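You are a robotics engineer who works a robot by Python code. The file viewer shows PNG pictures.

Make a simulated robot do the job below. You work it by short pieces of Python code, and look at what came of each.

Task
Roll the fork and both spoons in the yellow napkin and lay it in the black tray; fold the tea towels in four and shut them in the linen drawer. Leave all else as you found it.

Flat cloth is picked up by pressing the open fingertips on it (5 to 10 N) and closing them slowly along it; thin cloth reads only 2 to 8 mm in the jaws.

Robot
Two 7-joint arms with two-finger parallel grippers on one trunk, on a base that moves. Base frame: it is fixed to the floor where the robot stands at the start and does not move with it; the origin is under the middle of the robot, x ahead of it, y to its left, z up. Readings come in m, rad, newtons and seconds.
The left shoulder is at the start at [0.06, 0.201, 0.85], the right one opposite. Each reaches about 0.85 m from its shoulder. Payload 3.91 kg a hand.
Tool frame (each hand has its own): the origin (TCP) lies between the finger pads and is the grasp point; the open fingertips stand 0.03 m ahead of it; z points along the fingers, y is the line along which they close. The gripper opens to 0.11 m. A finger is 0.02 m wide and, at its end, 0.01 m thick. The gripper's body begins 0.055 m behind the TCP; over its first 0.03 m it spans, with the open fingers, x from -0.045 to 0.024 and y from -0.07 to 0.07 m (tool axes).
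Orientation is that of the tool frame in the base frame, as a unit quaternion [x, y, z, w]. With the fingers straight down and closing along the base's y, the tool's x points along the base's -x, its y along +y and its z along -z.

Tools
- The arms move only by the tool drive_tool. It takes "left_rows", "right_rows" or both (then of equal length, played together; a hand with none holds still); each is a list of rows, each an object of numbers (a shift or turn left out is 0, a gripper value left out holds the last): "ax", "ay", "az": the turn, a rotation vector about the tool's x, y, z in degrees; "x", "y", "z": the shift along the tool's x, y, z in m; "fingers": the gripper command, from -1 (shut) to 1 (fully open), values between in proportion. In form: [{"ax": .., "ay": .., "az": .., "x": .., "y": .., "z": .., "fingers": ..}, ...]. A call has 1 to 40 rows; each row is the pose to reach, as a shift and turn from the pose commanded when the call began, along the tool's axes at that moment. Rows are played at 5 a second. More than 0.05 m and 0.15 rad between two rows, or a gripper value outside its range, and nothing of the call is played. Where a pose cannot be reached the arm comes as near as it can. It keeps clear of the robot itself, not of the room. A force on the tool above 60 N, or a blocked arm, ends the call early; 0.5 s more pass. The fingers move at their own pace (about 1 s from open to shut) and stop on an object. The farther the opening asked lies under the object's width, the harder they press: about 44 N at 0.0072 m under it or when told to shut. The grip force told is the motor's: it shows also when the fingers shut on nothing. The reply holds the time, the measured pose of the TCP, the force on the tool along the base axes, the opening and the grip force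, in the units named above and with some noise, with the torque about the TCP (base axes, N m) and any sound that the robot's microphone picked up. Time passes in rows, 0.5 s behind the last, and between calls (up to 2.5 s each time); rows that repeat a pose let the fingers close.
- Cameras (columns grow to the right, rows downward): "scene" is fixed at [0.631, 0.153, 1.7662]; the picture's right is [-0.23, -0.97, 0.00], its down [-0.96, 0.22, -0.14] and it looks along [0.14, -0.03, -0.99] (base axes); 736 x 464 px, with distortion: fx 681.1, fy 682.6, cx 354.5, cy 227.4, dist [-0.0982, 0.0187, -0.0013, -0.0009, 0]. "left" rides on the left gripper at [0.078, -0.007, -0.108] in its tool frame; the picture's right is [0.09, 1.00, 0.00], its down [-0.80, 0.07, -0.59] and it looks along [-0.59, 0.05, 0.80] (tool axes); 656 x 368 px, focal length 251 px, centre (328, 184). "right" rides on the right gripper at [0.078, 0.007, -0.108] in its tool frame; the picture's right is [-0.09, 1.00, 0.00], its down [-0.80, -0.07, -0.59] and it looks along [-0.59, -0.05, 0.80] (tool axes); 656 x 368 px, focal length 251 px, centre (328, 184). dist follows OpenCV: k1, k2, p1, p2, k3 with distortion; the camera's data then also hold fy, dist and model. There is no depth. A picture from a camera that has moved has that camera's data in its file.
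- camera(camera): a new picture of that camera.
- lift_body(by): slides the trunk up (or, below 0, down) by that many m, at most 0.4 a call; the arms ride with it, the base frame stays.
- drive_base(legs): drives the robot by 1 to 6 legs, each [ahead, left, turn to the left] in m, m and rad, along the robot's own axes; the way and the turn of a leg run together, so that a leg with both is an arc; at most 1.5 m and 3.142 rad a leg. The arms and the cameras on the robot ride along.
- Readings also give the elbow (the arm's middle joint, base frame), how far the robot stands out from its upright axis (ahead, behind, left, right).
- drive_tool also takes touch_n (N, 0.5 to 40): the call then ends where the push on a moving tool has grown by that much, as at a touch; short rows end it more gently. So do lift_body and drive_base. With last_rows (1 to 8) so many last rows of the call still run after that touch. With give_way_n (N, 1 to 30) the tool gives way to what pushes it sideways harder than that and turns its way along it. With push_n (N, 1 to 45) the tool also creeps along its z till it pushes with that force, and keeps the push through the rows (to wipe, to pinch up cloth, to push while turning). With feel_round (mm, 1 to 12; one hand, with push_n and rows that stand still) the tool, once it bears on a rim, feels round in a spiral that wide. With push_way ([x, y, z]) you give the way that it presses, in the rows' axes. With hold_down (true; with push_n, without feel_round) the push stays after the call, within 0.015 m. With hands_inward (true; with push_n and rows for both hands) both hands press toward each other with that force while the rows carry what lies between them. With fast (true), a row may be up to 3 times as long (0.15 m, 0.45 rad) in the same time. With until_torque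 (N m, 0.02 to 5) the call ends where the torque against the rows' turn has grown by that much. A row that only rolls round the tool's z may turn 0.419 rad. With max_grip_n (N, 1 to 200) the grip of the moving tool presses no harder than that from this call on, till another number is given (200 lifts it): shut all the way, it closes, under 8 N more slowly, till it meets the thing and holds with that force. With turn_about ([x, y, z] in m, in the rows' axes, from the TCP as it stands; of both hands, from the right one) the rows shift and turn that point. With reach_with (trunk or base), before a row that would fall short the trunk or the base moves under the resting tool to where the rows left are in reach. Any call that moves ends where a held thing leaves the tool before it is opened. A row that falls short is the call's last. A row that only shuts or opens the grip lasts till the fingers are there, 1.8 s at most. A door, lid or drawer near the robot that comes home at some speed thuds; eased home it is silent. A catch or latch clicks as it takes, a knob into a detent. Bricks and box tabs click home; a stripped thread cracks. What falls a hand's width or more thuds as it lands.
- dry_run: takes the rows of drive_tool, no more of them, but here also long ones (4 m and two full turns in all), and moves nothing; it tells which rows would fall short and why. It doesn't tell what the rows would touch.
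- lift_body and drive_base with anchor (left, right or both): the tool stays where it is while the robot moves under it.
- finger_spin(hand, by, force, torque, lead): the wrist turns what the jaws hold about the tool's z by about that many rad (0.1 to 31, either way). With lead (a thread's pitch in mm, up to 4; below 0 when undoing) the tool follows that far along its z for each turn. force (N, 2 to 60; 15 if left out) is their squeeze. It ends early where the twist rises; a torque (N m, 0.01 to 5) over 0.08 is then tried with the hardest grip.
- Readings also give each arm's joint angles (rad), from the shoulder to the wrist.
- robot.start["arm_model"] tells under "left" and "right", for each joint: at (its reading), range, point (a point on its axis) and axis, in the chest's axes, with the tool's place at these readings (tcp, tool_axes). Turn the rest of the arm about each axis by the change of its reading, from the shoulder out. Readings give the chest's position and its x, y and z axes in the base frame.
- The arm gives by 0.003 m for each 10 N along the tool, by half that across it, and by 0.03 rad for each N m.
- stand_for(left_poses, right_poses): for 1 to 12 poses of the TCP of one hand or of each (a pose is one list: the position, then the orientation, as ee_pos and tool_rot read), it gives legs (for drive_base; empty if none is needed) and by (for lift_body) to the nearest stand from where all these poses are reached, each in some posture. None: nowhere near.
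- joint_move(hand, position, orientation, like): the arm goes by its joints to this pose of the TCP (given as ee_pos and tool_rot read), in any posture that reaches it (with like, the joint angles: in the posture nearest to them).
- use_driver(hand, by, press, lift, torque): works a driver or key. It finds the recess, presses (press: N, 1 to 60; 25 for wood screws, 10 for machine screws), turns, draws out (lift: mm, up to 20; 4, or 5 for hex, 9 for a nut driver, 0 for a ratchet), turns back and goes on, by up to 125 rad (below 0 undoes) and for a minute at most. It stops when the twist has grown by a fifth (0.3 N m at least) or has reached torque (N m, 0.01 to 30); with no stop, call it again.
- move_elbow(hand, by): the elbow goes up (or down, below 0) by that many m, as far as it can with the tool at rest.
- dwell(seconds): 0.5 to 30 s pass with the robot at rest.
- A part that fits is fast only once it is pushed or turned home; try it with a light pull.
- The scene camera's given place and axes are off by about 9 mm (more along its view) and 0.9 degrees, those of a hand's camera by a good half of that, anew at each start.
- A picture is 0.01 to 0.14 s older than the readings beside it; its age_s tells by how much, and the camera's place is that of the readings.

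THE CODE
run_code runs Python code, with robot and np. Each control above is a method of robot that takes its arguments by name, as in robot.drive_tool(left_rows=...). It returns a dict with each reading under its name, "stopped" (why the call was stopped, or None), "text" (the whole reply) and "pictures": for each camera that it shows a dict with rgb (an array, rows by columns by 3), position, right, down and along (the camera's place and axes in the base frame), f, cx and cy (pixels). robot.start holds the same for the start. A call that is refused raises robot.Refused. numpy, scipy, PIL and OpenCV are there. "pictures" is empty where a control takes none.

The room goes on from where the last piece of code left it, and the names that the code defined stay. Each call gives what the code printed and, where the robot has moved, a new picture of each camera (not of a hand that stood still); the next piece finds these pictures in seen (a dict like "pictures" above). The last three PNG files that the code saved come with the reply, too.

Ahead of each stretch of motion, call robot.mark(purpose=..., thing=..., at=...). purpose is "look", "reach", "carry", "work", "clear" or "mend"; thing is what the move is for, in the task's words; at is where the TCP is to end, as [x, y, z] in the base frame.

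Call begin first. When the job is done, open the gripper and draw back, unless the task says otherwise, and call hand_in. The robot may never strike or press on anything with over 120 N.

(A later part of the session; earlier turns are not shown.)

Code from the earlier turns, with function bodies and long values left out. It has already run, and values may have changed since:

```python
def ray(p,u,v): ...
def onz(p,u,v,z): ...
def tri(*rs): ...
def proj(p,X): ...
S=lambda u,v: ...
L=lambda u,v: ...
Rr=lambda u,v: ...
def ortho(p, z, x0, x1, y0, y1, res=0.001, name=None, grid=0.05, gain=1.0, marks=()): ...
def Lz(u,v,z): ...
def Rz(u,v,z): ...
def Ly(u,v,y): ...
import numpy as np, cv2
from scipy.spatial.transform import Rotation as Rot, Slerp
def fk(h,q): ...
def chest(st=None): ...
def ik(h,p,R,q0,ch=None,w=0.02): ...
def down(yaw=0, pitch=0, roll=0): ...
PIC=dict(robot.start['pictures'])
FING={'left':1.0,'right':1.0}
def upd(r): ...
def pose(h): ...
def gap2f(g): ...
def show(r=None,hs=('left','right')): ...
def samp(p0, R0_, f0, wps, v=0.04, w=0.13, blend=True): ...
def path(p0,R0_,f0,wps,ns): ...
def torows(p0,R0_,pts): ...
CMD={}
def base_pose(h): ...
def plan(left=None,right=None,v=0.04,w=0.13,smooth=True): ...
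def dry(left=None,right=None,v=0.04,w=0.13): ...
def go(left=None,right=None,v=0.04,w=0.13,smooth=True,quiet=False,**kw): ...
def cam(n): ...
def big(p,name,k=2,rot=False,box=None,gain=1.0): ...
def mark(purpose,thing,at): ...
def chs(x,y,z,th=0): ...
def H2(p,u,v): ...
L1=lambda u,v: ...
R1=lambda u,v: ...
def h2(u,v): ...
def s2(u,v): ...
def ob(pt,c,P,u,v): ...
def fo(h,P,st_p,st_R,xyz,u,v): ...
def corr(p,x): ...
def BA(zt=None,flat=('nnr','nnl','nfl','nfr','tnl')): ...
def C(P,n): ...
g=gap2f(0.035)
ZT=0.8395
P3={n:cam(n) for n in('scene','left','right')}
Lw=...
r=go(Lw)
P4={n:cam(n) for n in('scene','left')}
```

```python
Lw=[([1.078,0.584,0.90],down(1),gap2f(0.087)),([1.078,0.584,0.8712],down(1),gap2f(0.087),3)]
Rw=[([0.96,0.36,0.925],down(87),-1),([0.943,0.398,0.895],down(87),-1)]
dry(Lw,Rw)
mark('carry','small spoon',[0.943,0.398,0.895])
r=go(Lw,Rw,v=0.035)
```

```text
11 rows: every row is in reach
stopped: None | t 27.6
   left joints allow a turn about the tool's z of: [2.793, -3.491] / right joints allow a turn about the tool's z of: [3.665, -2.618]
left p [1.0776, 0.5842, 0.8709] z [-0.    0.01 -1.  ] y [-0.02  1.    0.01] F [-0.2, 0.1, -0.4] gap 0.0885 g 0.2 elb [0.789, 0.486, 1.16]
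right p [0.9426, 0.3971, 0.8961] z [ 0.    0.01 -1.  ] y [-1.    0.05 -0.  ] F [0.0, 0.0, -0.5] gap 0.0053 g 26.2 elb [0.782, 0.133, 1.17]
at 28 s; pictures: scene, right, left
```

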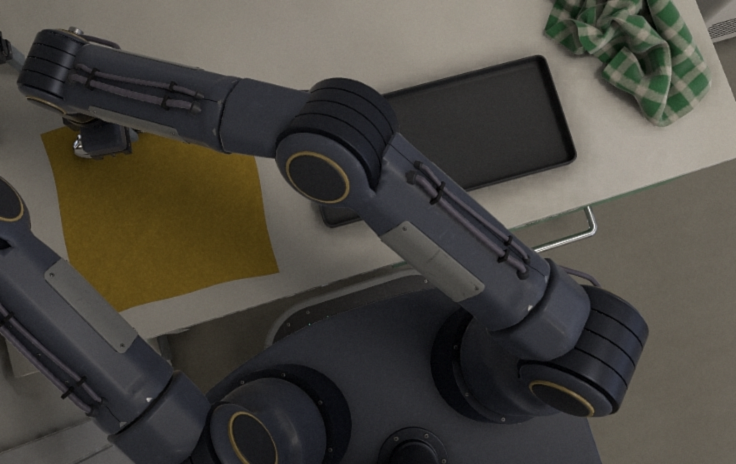

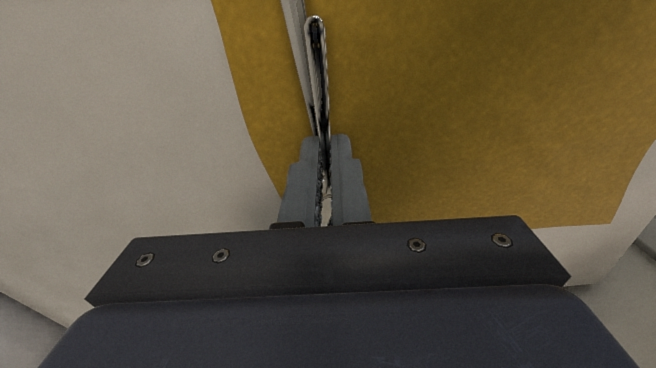

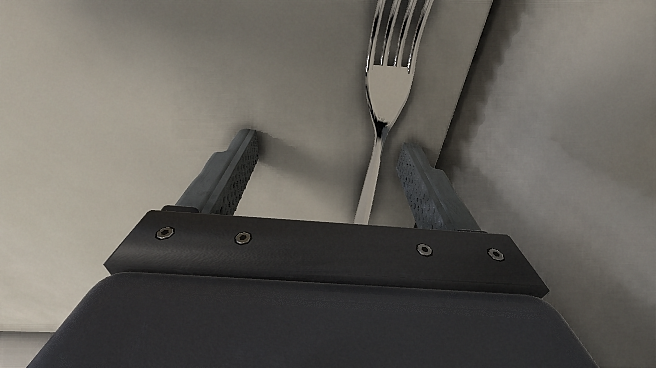

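```python
mark('carry','small spoon',[0.943,0.398,0.88])
r=go(None,[([0.943,0.398,0.875],None,-1,7)],touch_n=1.5)
pr=pose('right')[0]
mark('reach','fork',[1.078,0.584,0.871])
r=go([(None,None,gap2f(0.06),2),(None,None,gap2f(0.02),4),(None,None,-1,3)],
     [(None,None,gap2f(0.02),2),(pr+[0,0,0.04],None,gap2f(0.025),4),([0.93,0.33,0.95],down(90),gap2f(0.03),3)])
```

```text
stopped: stopped in row 5 (right hand): the force on the tool changed by as much as was asked; the commanded pose now lies on the row's line, as far along as the tool got | t 29.1
   right joints allow a turn about the tool's z of: [3.665, -2.618] / stopped in row 5 (right hand): the force on the tool changed by as much as was asked; the commanded pose now lies on the row's line, as far along as the tool got
right p [0.9421, 0.3972, 0.8871] z [ 0.    0.01 -1.  ] y [-1.    0.05 -0.  ] F [0.0, 0.0, 0.2] gap 0.0053 g 26.7 elb [0.783, 0.134, 1.166]
stopped: None | t 33.1
   left joints allow a turn about the tool's z of: [2.793, -3.491] / right joints allow a turn about the tool's z of: [4.014, -2.618]
left p [1.0769, 0.5836, 0.8714] z [-0.01  0.   -1.  ] y [-0.02  1.    0.  ] F [-0.3, 0.0, -0.4] gap 0.0063 g 35.5 elb [0.789, 0.486, 1.16]
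right p [0.9301, 0.3301, 0.9497] z [-0.   -0.01 -1.  ] y [-1.    0.01  0.  ] F [0.1, 0.0, 0.2] gap 0.0283 g 0.1 elb [0.779, 0.07, 1.243]
at 33 s; pictures: scene, right, left
```

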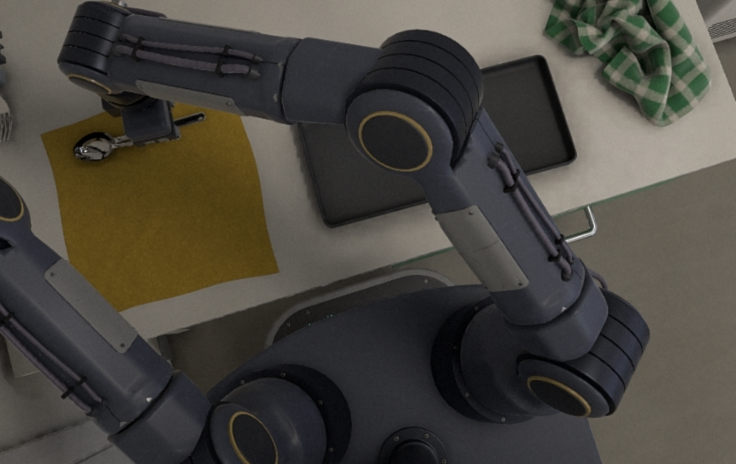

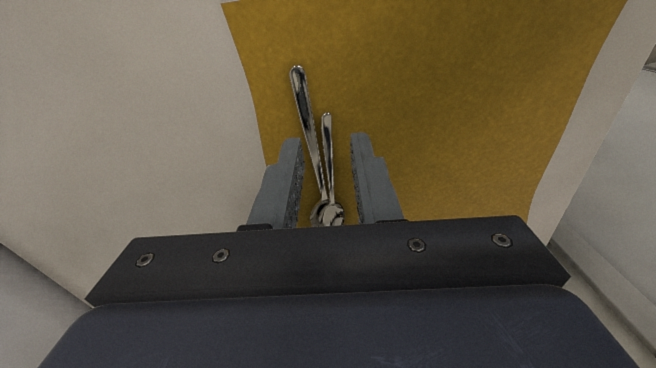

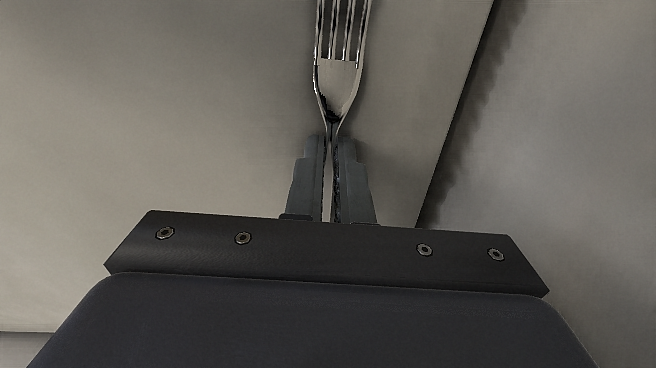

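```python
ortho(C(PIC,'right'),ZT+.006,0.88,1.03,0.23,0.55,res=0.0004,name='or.png',gain=1.5,grid=0.02);
Lw=[([1.07,0.57,0.92],down(0),-1),([1.01,0.48,0.94],down(-25),-1),([0.955,0.39,0.93],down(-80),-1),([0.951,0.386,0.905],down(-84),-1)]
Rw=[([0.87,0.28,0.96],down(92),gap2f(0.035)),([0.77,0.25,0.96],down(93),gap2f(0.04)),([0.725,0.265,0.94],down(93),gap2f(0.04)),([0.72,0.27,0.93],down(93),gap2f(0.04))]
dry(Lw,Rw)
mark('carry','fork',[0.951,0.386,0.905])
r=go(Lw,Rw,v=0.035)
```

```text
15 rows: every row is in reach
stopped: None | t 36.9
   left joints allow a turn about the tool's z of: [2.094, -4.887] / right joints allow a turn about the tool's z of: [3.84, -3.316]
left p [0.9498, 0.3839, 0.9042] z [-0.  0. -1.] y [0.99 0.1  0.  ] F [-0.1, -0.1, -0.6] gap 0.0063 g 35.5 elb [0.707, 0.464, 1.291]
right p [0.7193, 0.2708, 0.9305] z [ 0. -0. -1.] y [-1.   -0.05 -0.  ] F [0.1, 0.0, 0.3] gap 0.0403 g 0.1 elb [0.701, 0.027, 1.331]
at 37 s; pictures: scene, right, left, or.png
```

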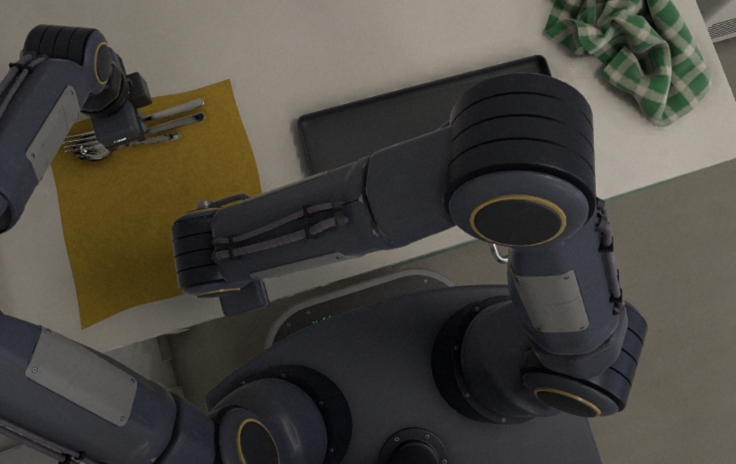

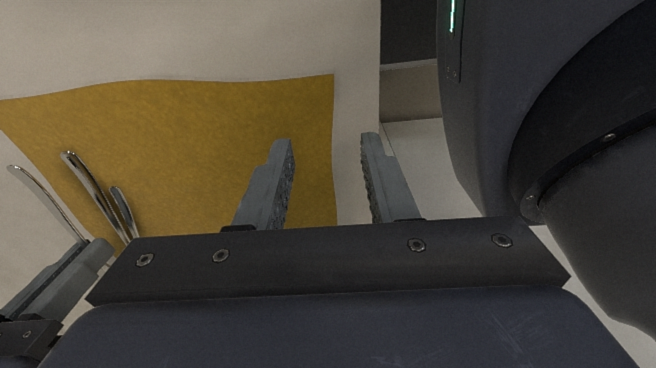

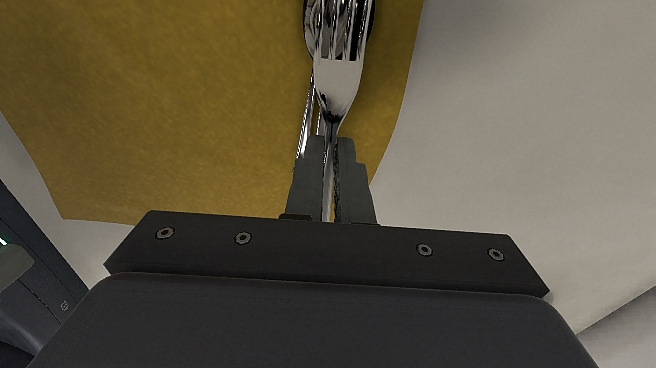

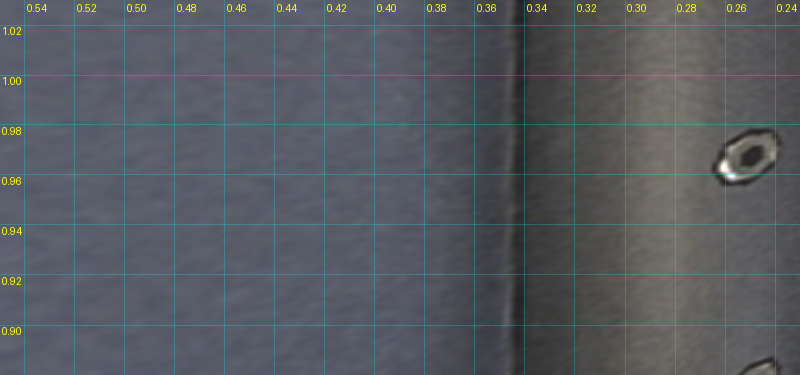

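```python
mark('carry','fork',[0.951,0.382,0.885])
r=go([([0.951,0.381,0.877],None,-1,8)],touch_n=1.5)
pl=pose('left')[0]
mark('reach','yellow napkin',[0.71,0.495,0.93])
r=go([(None,None,gap2f(0.02),2),(pl+[0,0,0.035],None,gap2f(0.025),3),([0.85,0.44,0.95],down(-86),gap2f(0.035)),([0.71,0.49,0.93],down(-87),gap2f(0.04))])
P5={n:cam(n) for n in('scene','left','right')}
ortho(C(P5,'scene'),ZT+.005,0.85,1.1,0.2,0.6,res=0.0005,name='o.png',gain=1.5,grid=0.02);
ortho(C(P5,'left'),ZT,0.63,1.03,0.2,0.6,res=0.0006,name='ol.png',gain=1.5,grid=0.02);
ortho(C(P5,'right'),ZT,0.63,1.03,0.15,0.55,res=0.0006,name='or.png',gain=1.3,grid=0.02);
```

```text
stopped: stopped in row 8 (left hand): the force on the tool changed by as much as was asked; the commanded pose now lies on the row's line, as far along as the tool got | t 38.9
   left joints allow a turn about the tool's z of: [2.094, -4.887] / stopped in row 8 (left hand): the force on the tool changed by as much as was asked; the commanded pose now lies on the row's line, as far along as the tool got
left p [0.9498, 0.381, 0.8847] z [ 0.  0. -1.] y [0.99 0.11 0.  ] F [0.0, -0.2, 0.3] gap 0.0063 g 35.1 elb [0.716, 0.463, 1.283]
stopped: None | t 42.6
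   left joints allow a turn about the tool's z of: [1.222, -4.712]
left p [0.711, 0.4916, 0.9304] z [-0.  0. -1.] y [1.   0.06 0.  ] F [-0.2, -0.1, -0.3] gap 0.0403 g 0.1 elb [0.504, 0.449, 1.367]
at 43 s; pictures: scene, left, o.png, ol.png, or.png
```

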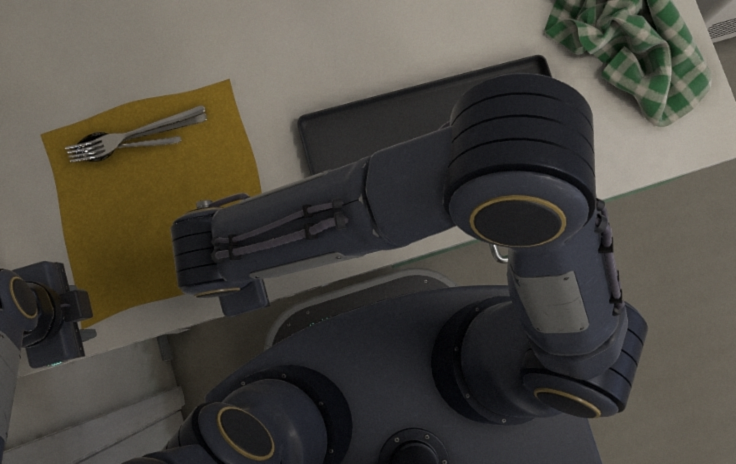

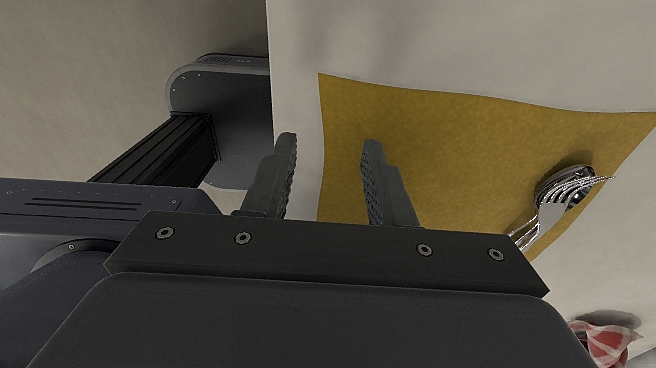

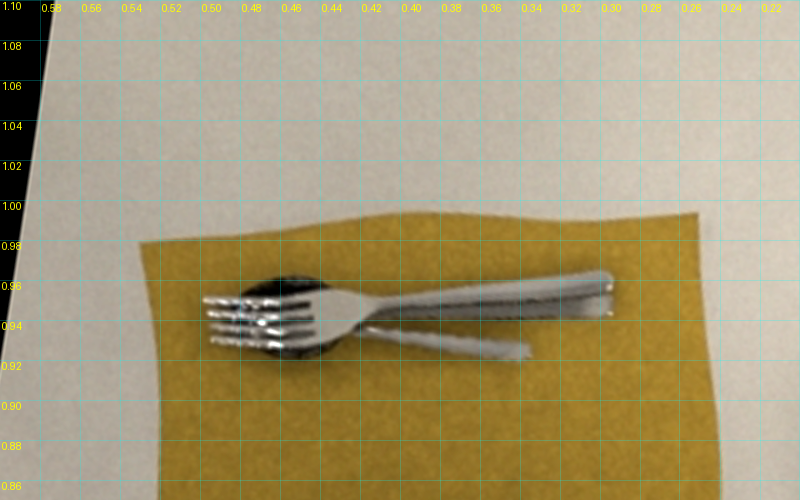

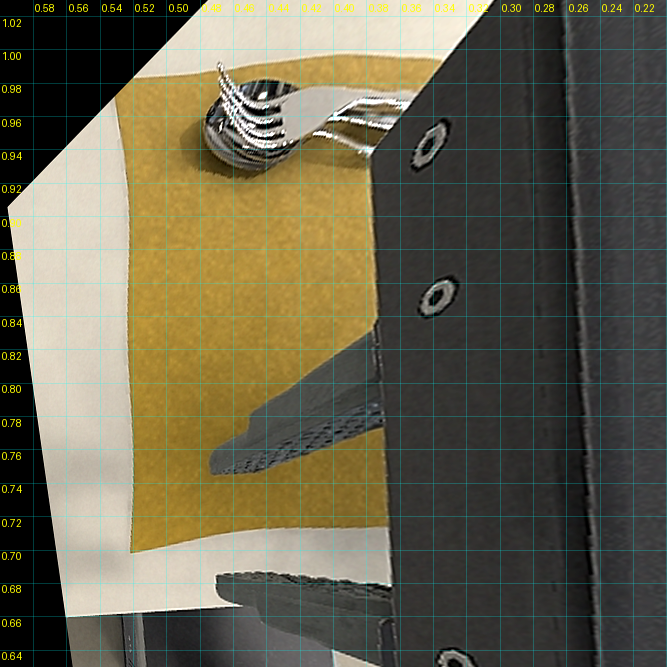

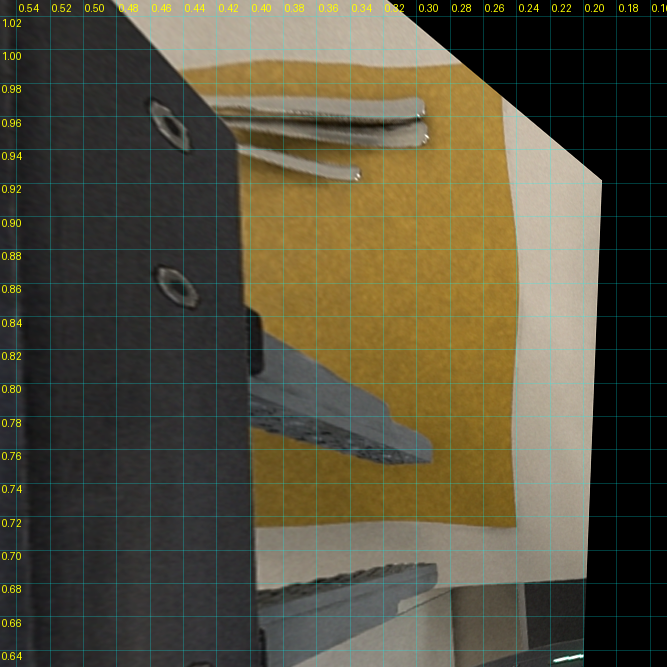

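```python
def pinch(hs,g0,push=7,step=0.005,shift=None):
    n=int(np.ceil((g0-0.008)/step))
    rows=[dict(fingers=gap2f(g0))]*3+[dict(fingers=gap2f(g0-(g0-0.008)*i/n)) for i in range(1,n+1)]+[dict(fingers=-1.)]*3
    kw={}
    for h in hs:
        rr=[dict(x) for x in rows]
        if shift and h in shift:
            d=pose(h)[1].T@np.array(shift[h])
            for x in rr:
                t=1-(x['fingers']+1)*0.055/g0; x.update(x=float(d[0]*t),y=float(d[1]*t),z=float(d[2]*t))
        kw[h+'_rows']=rr
    r=upd(robot.drive_tool(**kw,push_n=push,max_grip_n=200))
    for h in hs: FING[h]=-1.;CMD.pop(h,None)
    show(r,hs);return r
mark('reach','yellow napkin',[0.7285,0.497,0.871])
g=gap2f(0.036)
r=go([([0.7285,0.497,0.885],None,g),([0.7285,0.497,0.8725],None,g,2)],[([0.7385,0.268,0.885],None,g),([0.7385,0.268,0.8725],None,g,2)],v=0.025)
r=pinch(('left','right'),0.036)
```

```text
stopped: None | t 44.0
   left joints allow a turn about the tool's z of: [1.571, -6.109] / right joints allow a turn about the tool's z of: [4.189, -3.316]
left p [0.729, 0.4988, 0.873] z [ 0.  0. -1.] y [1.   0.05 0.  ] F [-0.1, -0.1, -0.4] gap 0.0362 g 0.1 elb [0.565, 0.487, 1.345]
right p [0.7381, 0.2685, 0.8728] z [ 0.  0. -1.] y [-1.   -0.05 -0.  ] F [0.0, 0.1, 0.3] gap 0.0362 g 0.0 elb [0.724, 0.053, 1.305]
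stopped: None | t 48.7
   left joints allow a turn about the tool's z of: [1.571, -6.109] / right joints allow a turn about the tool's z of: [4.189, -3.316]
left p [0.7295, 0.4986, 0.8712] z [ 0. -0. -1.] y [ 1.    0.05 -0.  ] F [0.0, -0.9, 5.0] gap 0.002 g 31.6 elb [0.568, 0.489, 1.344]
right p [0.738, 0.2691, 0.8711] z [ 0.   -0.01 -1.  ] y [-1.   -0.05 -0.  ] F [-0.6, 1.3, 7.6] gap 0.002 g 24.5 elb [0.724, 0.056, 1.304]
at 49 s; pictures: scene, right, left
```

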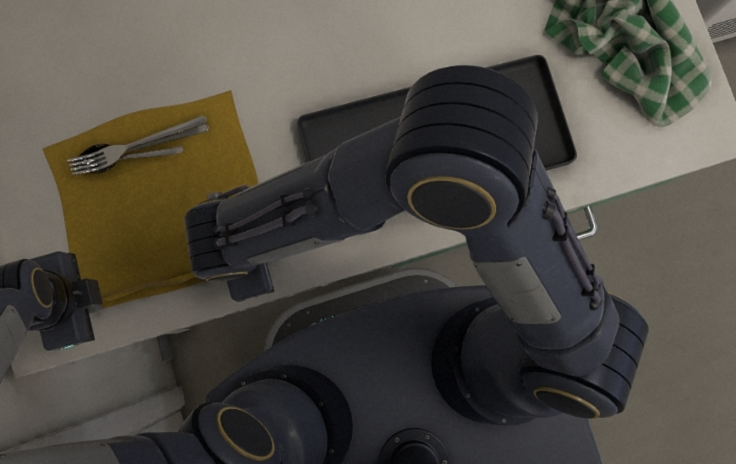

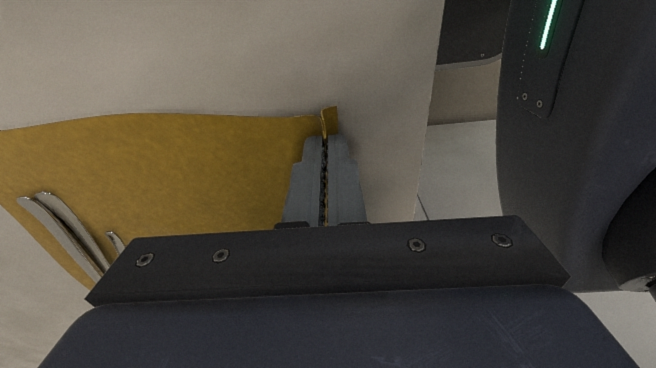

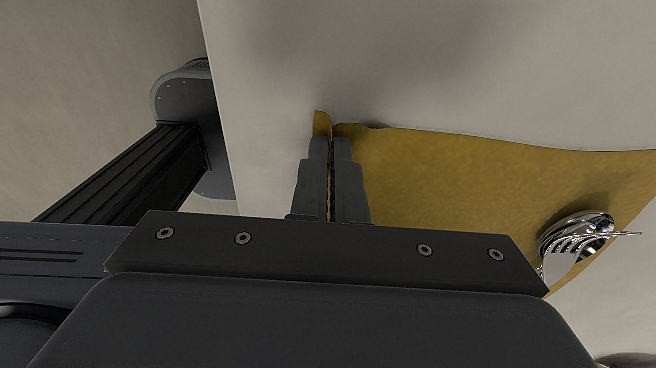

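```python
pl=pose('left')[0];pr=pose('right')[0]
U=np.array([0.999,0.04,0])
arc=[(0.025,0.065,0),(0.08,0.125,3),(0.16,0.15,8),(0.23,0.125,12),(0.275,0.07,16),(0.29,0.022,18)]
def tilt(yaw,t,ax=(-0.04,0.999,0)):  # t>0: hand body leans to the far side
    return Rot.from_rotvec(np.radians(t)*np.array(ax)).as_matrix()@down(yaw)
def tip(p,R): return np.array(p)-R[:,2]*0.03
Lw=[(tip(pl+U*a+[0,0,h-0.03],tilt(-87,t)),tilt(-87,t),-1) for a,h,t in arc]
Rw=[(tip(pr+U*a+[0,0,h-0.03],tilt(93,t)),tilt(93,t),-1) for a,h,t in arc]
dry(Lw,Rw)
mark('work','yellow napkin',Lw[-1][0])
r=go(Lw,Rw,v=0.028)
```

```text
14 rows: right hand would fall short: row 13, 14 (row 13: joint 4 at its end (1 is at the shoulder); short by 0.006 m and 0.0 rad; no clear posture reaches the last pose from here; it does with the base 0.1 m ahead and 0.0 to the left; it does with the tool turned by [0.017, -0.524, 0.0] rad about the base axes; with reach_with the robot looks for a place from which the rows are in reach)
stopped: None | t 52.8
   right hand out of reach, approached as far as the arm can: row 17 (row 17: joint 4 at its end (1 is at the shoulder); short by 0.007 m and 0.0 rad) / left joints allow a turn about the tool's z of: [1.396, -5.061] / right joints allow a turn about the tool's z of: [4.014, -1.92]
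left p [1.0203, 0.5105, 0.9136] z [-0.29 -0.01 -0.96] y [ 0.96  0.05 -0.29] F [-0.2, -0.2, -0.2] gap 0.002 g 31.4 elb [0.778, 0.476, 1.196]
right p [1.0274, 0.2795, 0.919] z [-0.29 -0.01 -0.96] y [-0.96 -0.05  0.29] F [0.1, 0.9, 0.3] gap 0.002 g 24.3 elb [0.823, 0.108, 1.092]
at 53 s; pictures: scene, right, left
```

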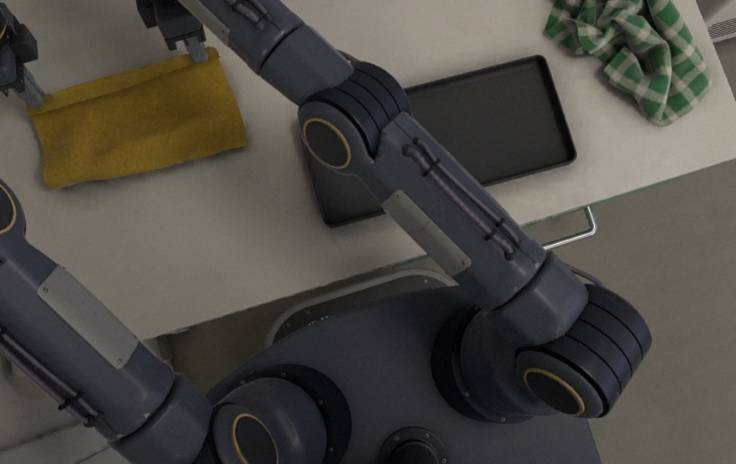

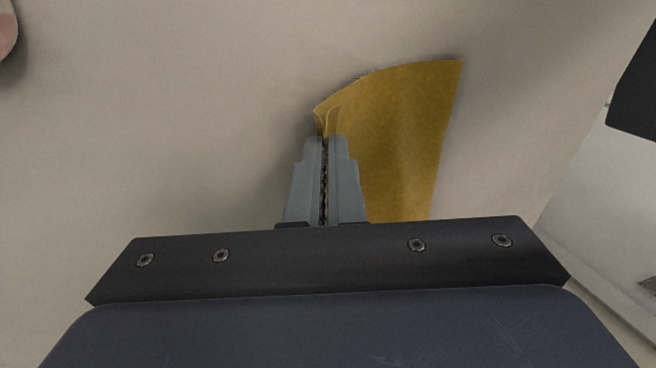

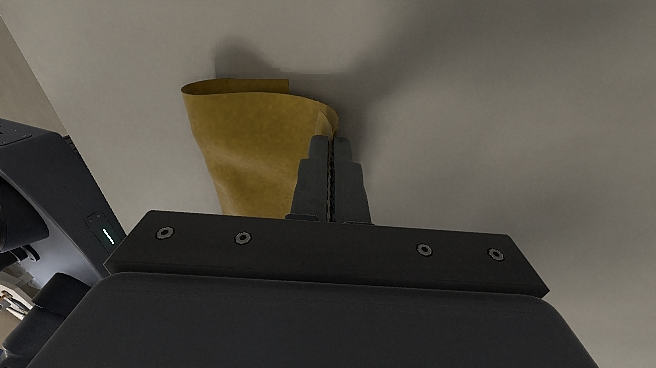

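```python
P6={n:cam(n) for n in('scene','left','right')}
ortho(C(P6,'scene'),ZT+.008,0.82,1.1,0.2,0.6,res=0.0005,name='o.png',gain=1.7,grid=0.02);
ortho(C(P6,'left'),ZT,0.82,1.1,0.3,0.6,res=0.0005,name='ol.png',gain=1.6,grid=0.02);
ortho(C(P6,'right'),ZT,0.82,1.1,0.18,0.48,res=0.0005,name='or.png',gain=1.3,grid=0.02);
```

```text
at 53 s; pictures: o.png, ol.png, or.png
```

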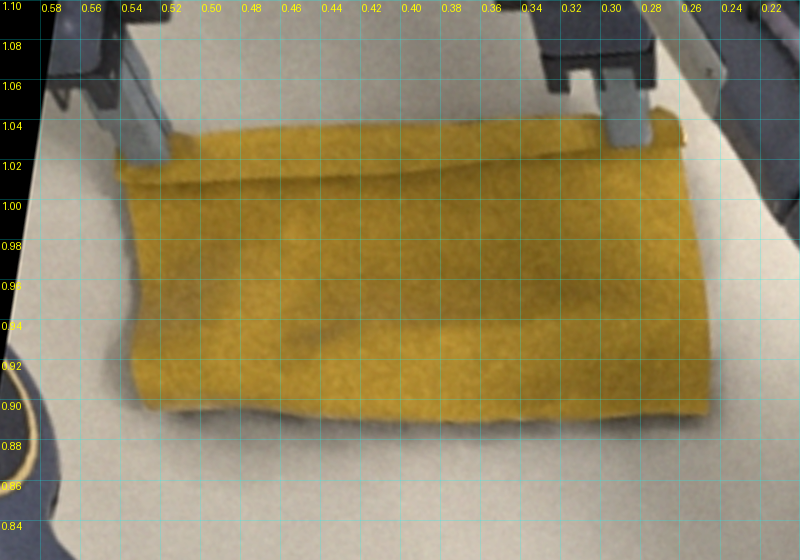

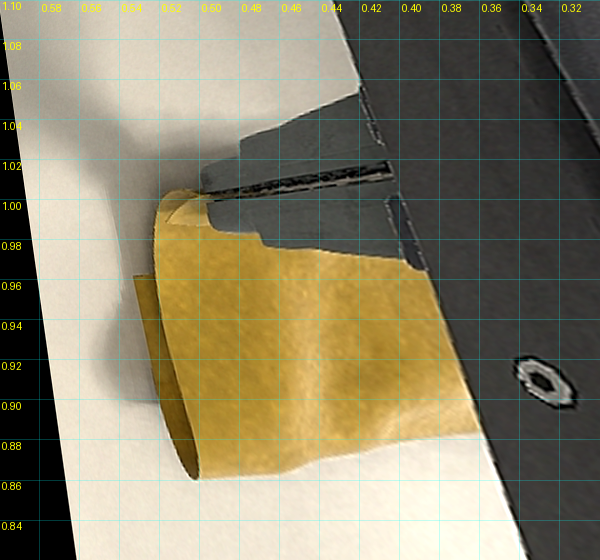

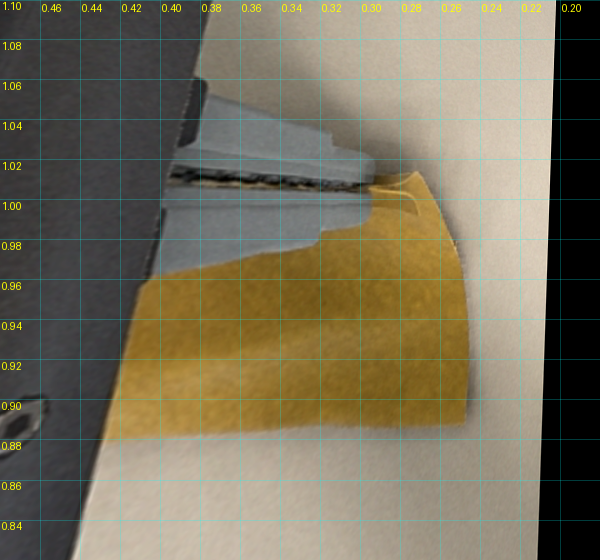

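```python
RL=tilt(-87,8);RR=tilt(93,8)
g=gap2f(0.03)
Lw=[(tip([1.022,0.511,0.850],RL),RL,-1,3),(tip([1.036,0.511,0.850],RL),RL,gap2f(0.024),2),(tip([1.05,0.512,0.885],RL),RL,g,2),([1.0,0.514,0.935],down(-87),g),([0.955,0.514,0.92],down(-87),g)]
Rw=[(tip([1.033,0.280,0.850],RR),RR,-1,3),(tip([1.046,0.280,0.850],RR),RR,gap2f(0.024),2),(tip([1.06,0.278,0.885],RR),RR,g,2),([1.01,0.272,0.935],down(93),g),([0.962,0.270,0.92],down(93),g)]
r=dry(Lw,Rw)
if 'every row' in r['text']:
    mark('work','yellow napkin',[0.955,0.514,0.92])
    r=go(Lw,Rw,v=0.03)
    P6={n:cam(n) for n in('scene','left','right')}
    ortho(C(P6,'scene'),ZT+.008,0.82,1.12,0.2,0.6,res=0.0005,name='o.png',gain=1.7,grid=0.02);
    ortho(C(P6,'left'),ZT,0.82,1.12,0.3,0.6,res=0.0005,name='ol.png',gain=1.6,grid=0.02);
    ortho(C(P6,'right'),ZT,0.82,1.12,0.18,0.48,res=0.0005,name='or.png',gain=1.3,grid=0.02);
```

```text
11 rows: right hand would fall short: row 7 (row 7: joint 4 at its end (1 is at the shoulder); short by 0.008 m and 0.0 rad; another posture of the arm reaches the last pose; with reach_with the robot looks for a place from which the rows are in reach)
at 53 s; pictures: scene
```

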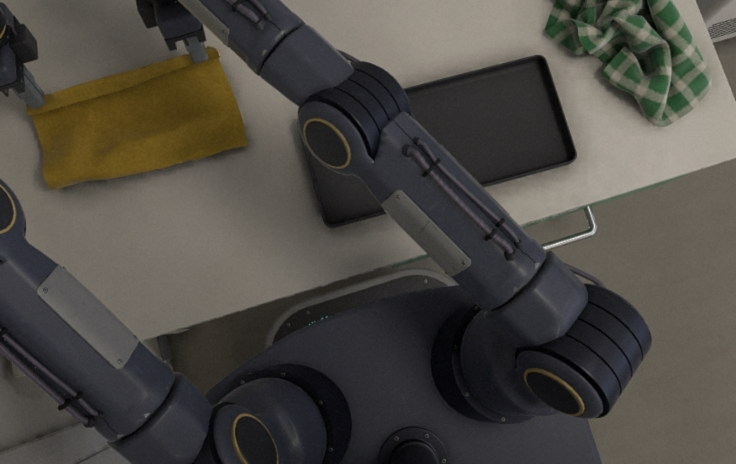

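```python
def do(purpose,thing,L=None,R=None,force=False,**kw):
    B,PT=plan(L,R,kw.get('v',0.04),kw.get('w',0.13))
    n=len(next(iter(PT.values())))
    d=robot.dry_run(**{h+'_rows':torows(*B[h],PT[h][:40]) for h in PT})
    if 'every row' not in d['text'] and not force:
        print('NOT RUN',n,'rows:',d['text']);return None
    h='left' if L else 'right'
    if kw.get('hand'): h=kw.pop('hand')
    mark(purpose,thing,PT[h][-1][0])
    return go(L,R,**kw)
def snap():
    return {n:cam(n) for n in('scene','left','right')}
RL=tilt(-87,4);RR=tilt(93,4)
Lw=[(tip([1.022,0.511,0.850],RL),RL,-1,3),(tip([1.036,0.511,0.850],RL),RL,gap2f(0.024),2),([1.05,0.512,0.915],down(-87),g,2),([1.0,0.514,0.935],down(-87),g),([0.955,0.514,0.92],down(-87),g)]
Rw=[(tip([1.033,0.280,0.850],RR),RR,-1,3),(tip([1.046,0.280,0.850],RR),RR,gap2f(0.024),2),([1.06,0.278,0.915],down(93),g,2),([1.01,0.272,0.935],down(93),g),([0.962,0.270,0.92],down(93),g)]
if do('work','yellow napkin',Lw,Rw,v=0.03):
    P6=snap()
    ortho(C(P6,'scene'),ZT+.008,0.82,1.12,0.2,0.6,res=0.0005,name='o.png',gain=1.7,grid=0.02);
    ortho(C(P6,'left'),ZT,0.82,1.12,0.3,0.6,res=0.0005,name='ol.png',gain=1.6,grid=0.02);
    ortho(C(P6,'right'),ZT,0.82,1.12,0.18,0.48,res=0.0005,name='or.png',gain=1.3,grid=0.02);
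```

```text
stopped: None | t 55.5
   left joints allow a turn about the tool's z of: [1.571, -5.585] / right joints allow a turn about the tool's z of: [4.363, -2.618]
left p [0.9547, 0.5138, 0.92] z [-0. -0. -1.] y [ 1.    0.06 -0.  ] F [0.2, 0.0, -0.2] gap 0.0302 g 0.1 elb [0.683, 0.503, 1.284]
right p [0.9602, 0.2692, 0.9196] z [ 0.   -0.01 -1.  ] y [-1.   -0.05 -0.  ] F [0.0, 0.4, 0.1] gap 0.0302 g 0.0 elb [0.778, 0.05, 1.2569]
at 56 s; pictures: scene, right, left, o.png, ol.png, or.png
```

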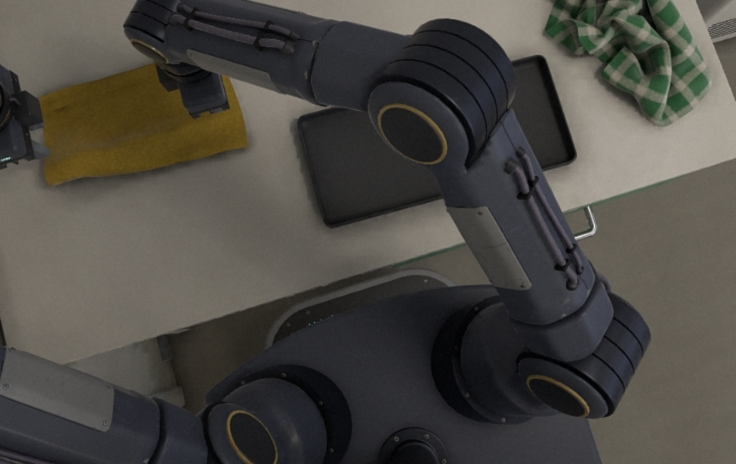

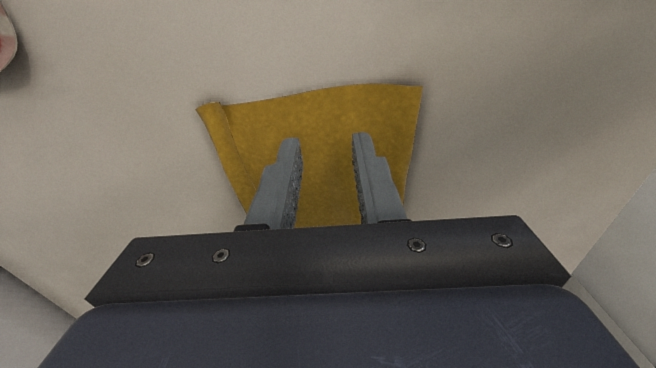

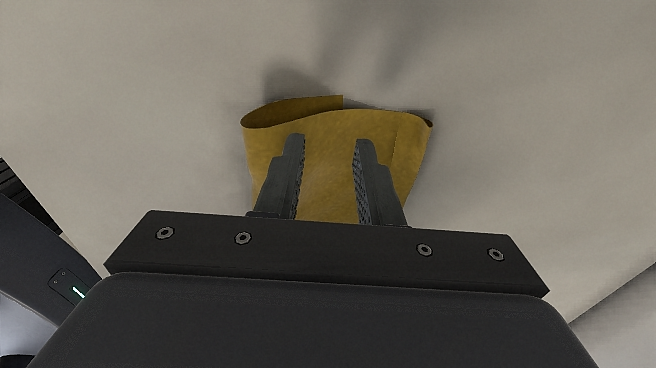

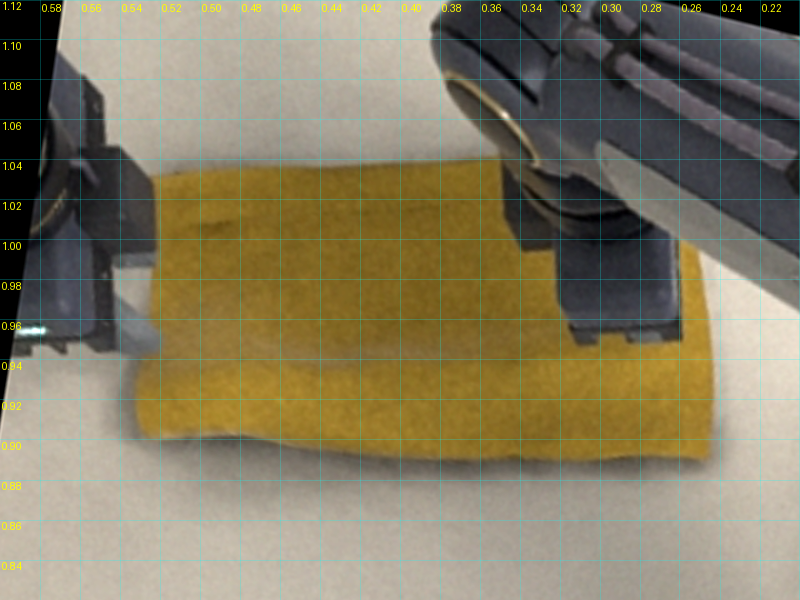

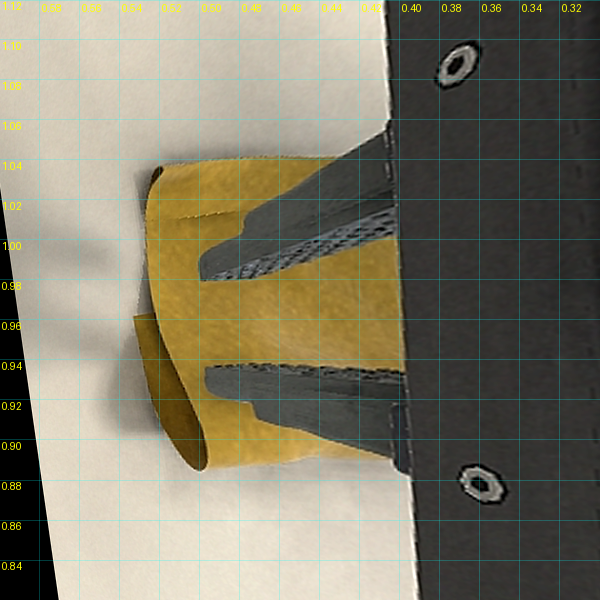

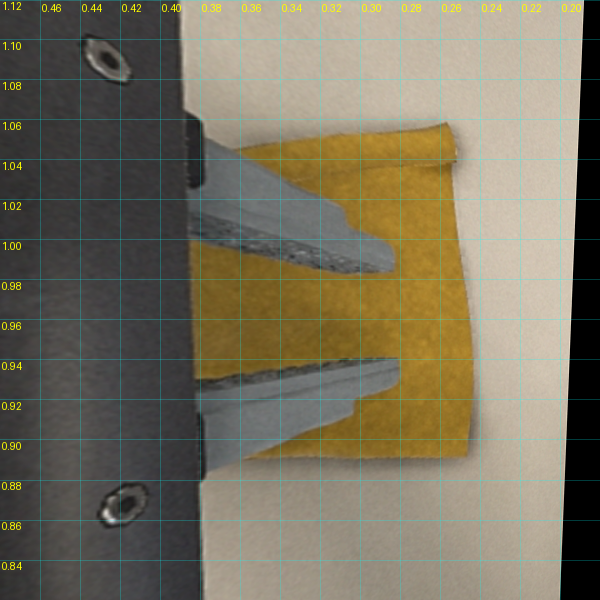

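```python
g=gap2f(0.033)
if do('reach','yellow napkin',[([0.951,0.516,0.885],None,g,2),([0.951,0.516,0.8735],None,g,2)],[([0.9635,0.270,0.885],None,g,2),([0.9635,0.270,0.8735],None,g,2)]):
    r=pinch(('left','right'),0.033,push=8)
    big(PIC['left'],'l.png',4,box=(200,40,460,240),gain=1.6);big(PIC['right'],'r.png',4,box=(200,40,460,240),gain=1.3)
```

```text
stopped: None | t 56.7
   left joints allow a turn about the tool's z of: [1.745, -5.585] / right joints allow a turn about the tool's z of: [4.363, -2.618]
left p [0.9512, 0.5161, 0.8731] z [-0.01 -0.   -1.  ] y [ 1.    0.06 -0.01] F [0.0, -0.1, 0.7] gap 0.0333 g 0.0 elb [0.699, 0.51, 1.266]
right p [0.9624, 0.2688, 0.8728] z [ 0. -0. -1.] y [-1.   -0.05 -0.  ] F [0.2, 0.1, 0.2] gap 0.0333 g 0.1 elb [0.791, 0.058, 1.237]
stopped: None | t 60.7
   left joints allow a turn about the tool's z of: [1.745, -5.585] / right joints allow a turn about the tool's z of: [4.363, -2.618]
left p [0.9511, 0.5157, 0.8713] z [ 0.   -0.01 -1.  ] y [1.   0.05 0.  ] F [0.1, -0.4, 8.4] gap 0.0025 g 29.0 elb [0.7, 0.511, 1.264]
right p [0.9621, 0.2698, 0.8716] z [-0. -0. -1.] y [-1.   -0.05  0.  ] F [-1.5, 0.6, 8.4] gap 0.0025 g 28.4 elb [0.792, 0.059, 1.234]
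at 61 s; pictures: scene, right, left, l.png, r.png
```

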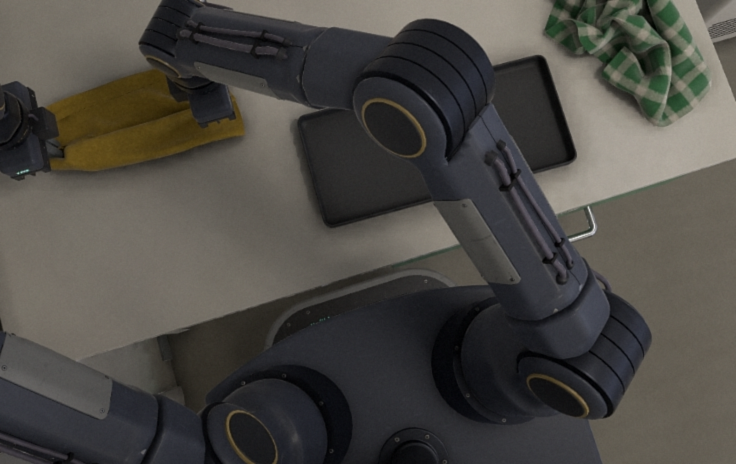

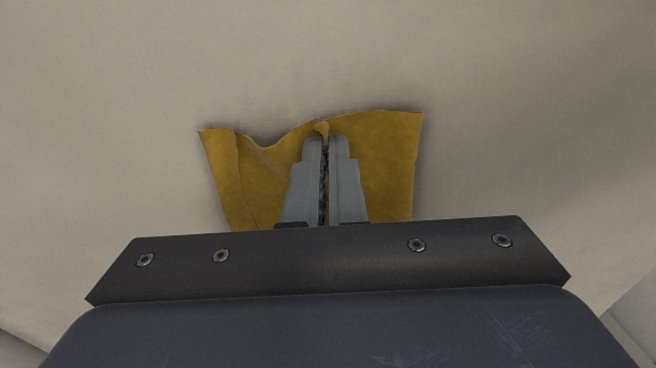

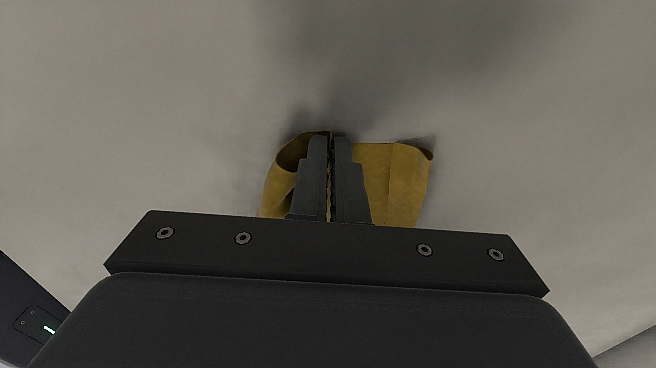

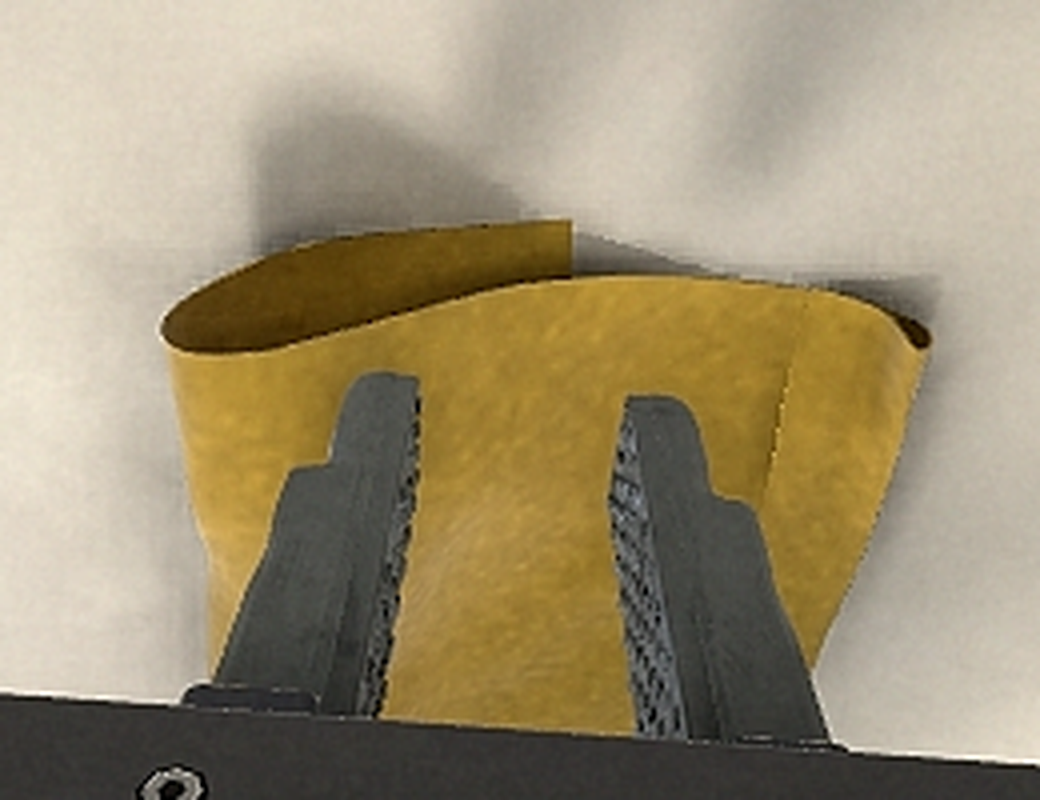

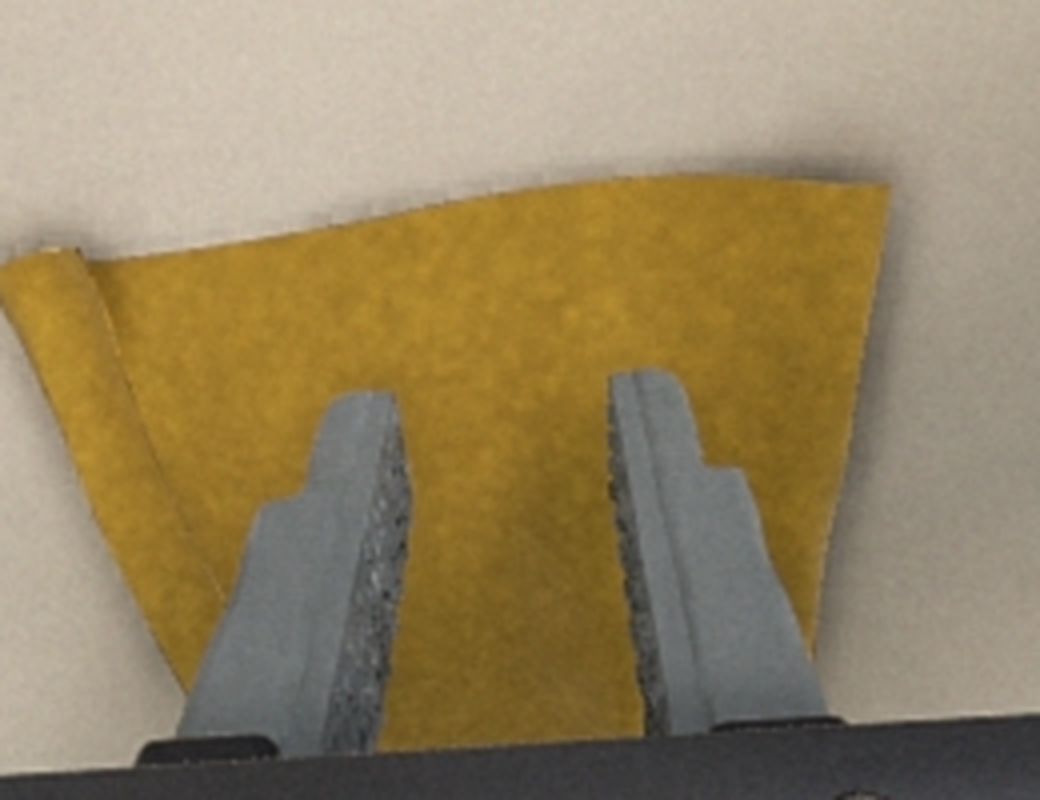

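```python
P7=snap()
big(P7['left'],'l.png',6,box=(240,90,440,230),gain=2.2);big(P7['right'],'r.png',6,box=(240,90,440,230),gain=1.4)
big(P7['scene'],'s.png',4,box=(0,40,280,200),gain=1.8)
```

```text
at 61 s; pictures: l.png, r.png, s.png
```

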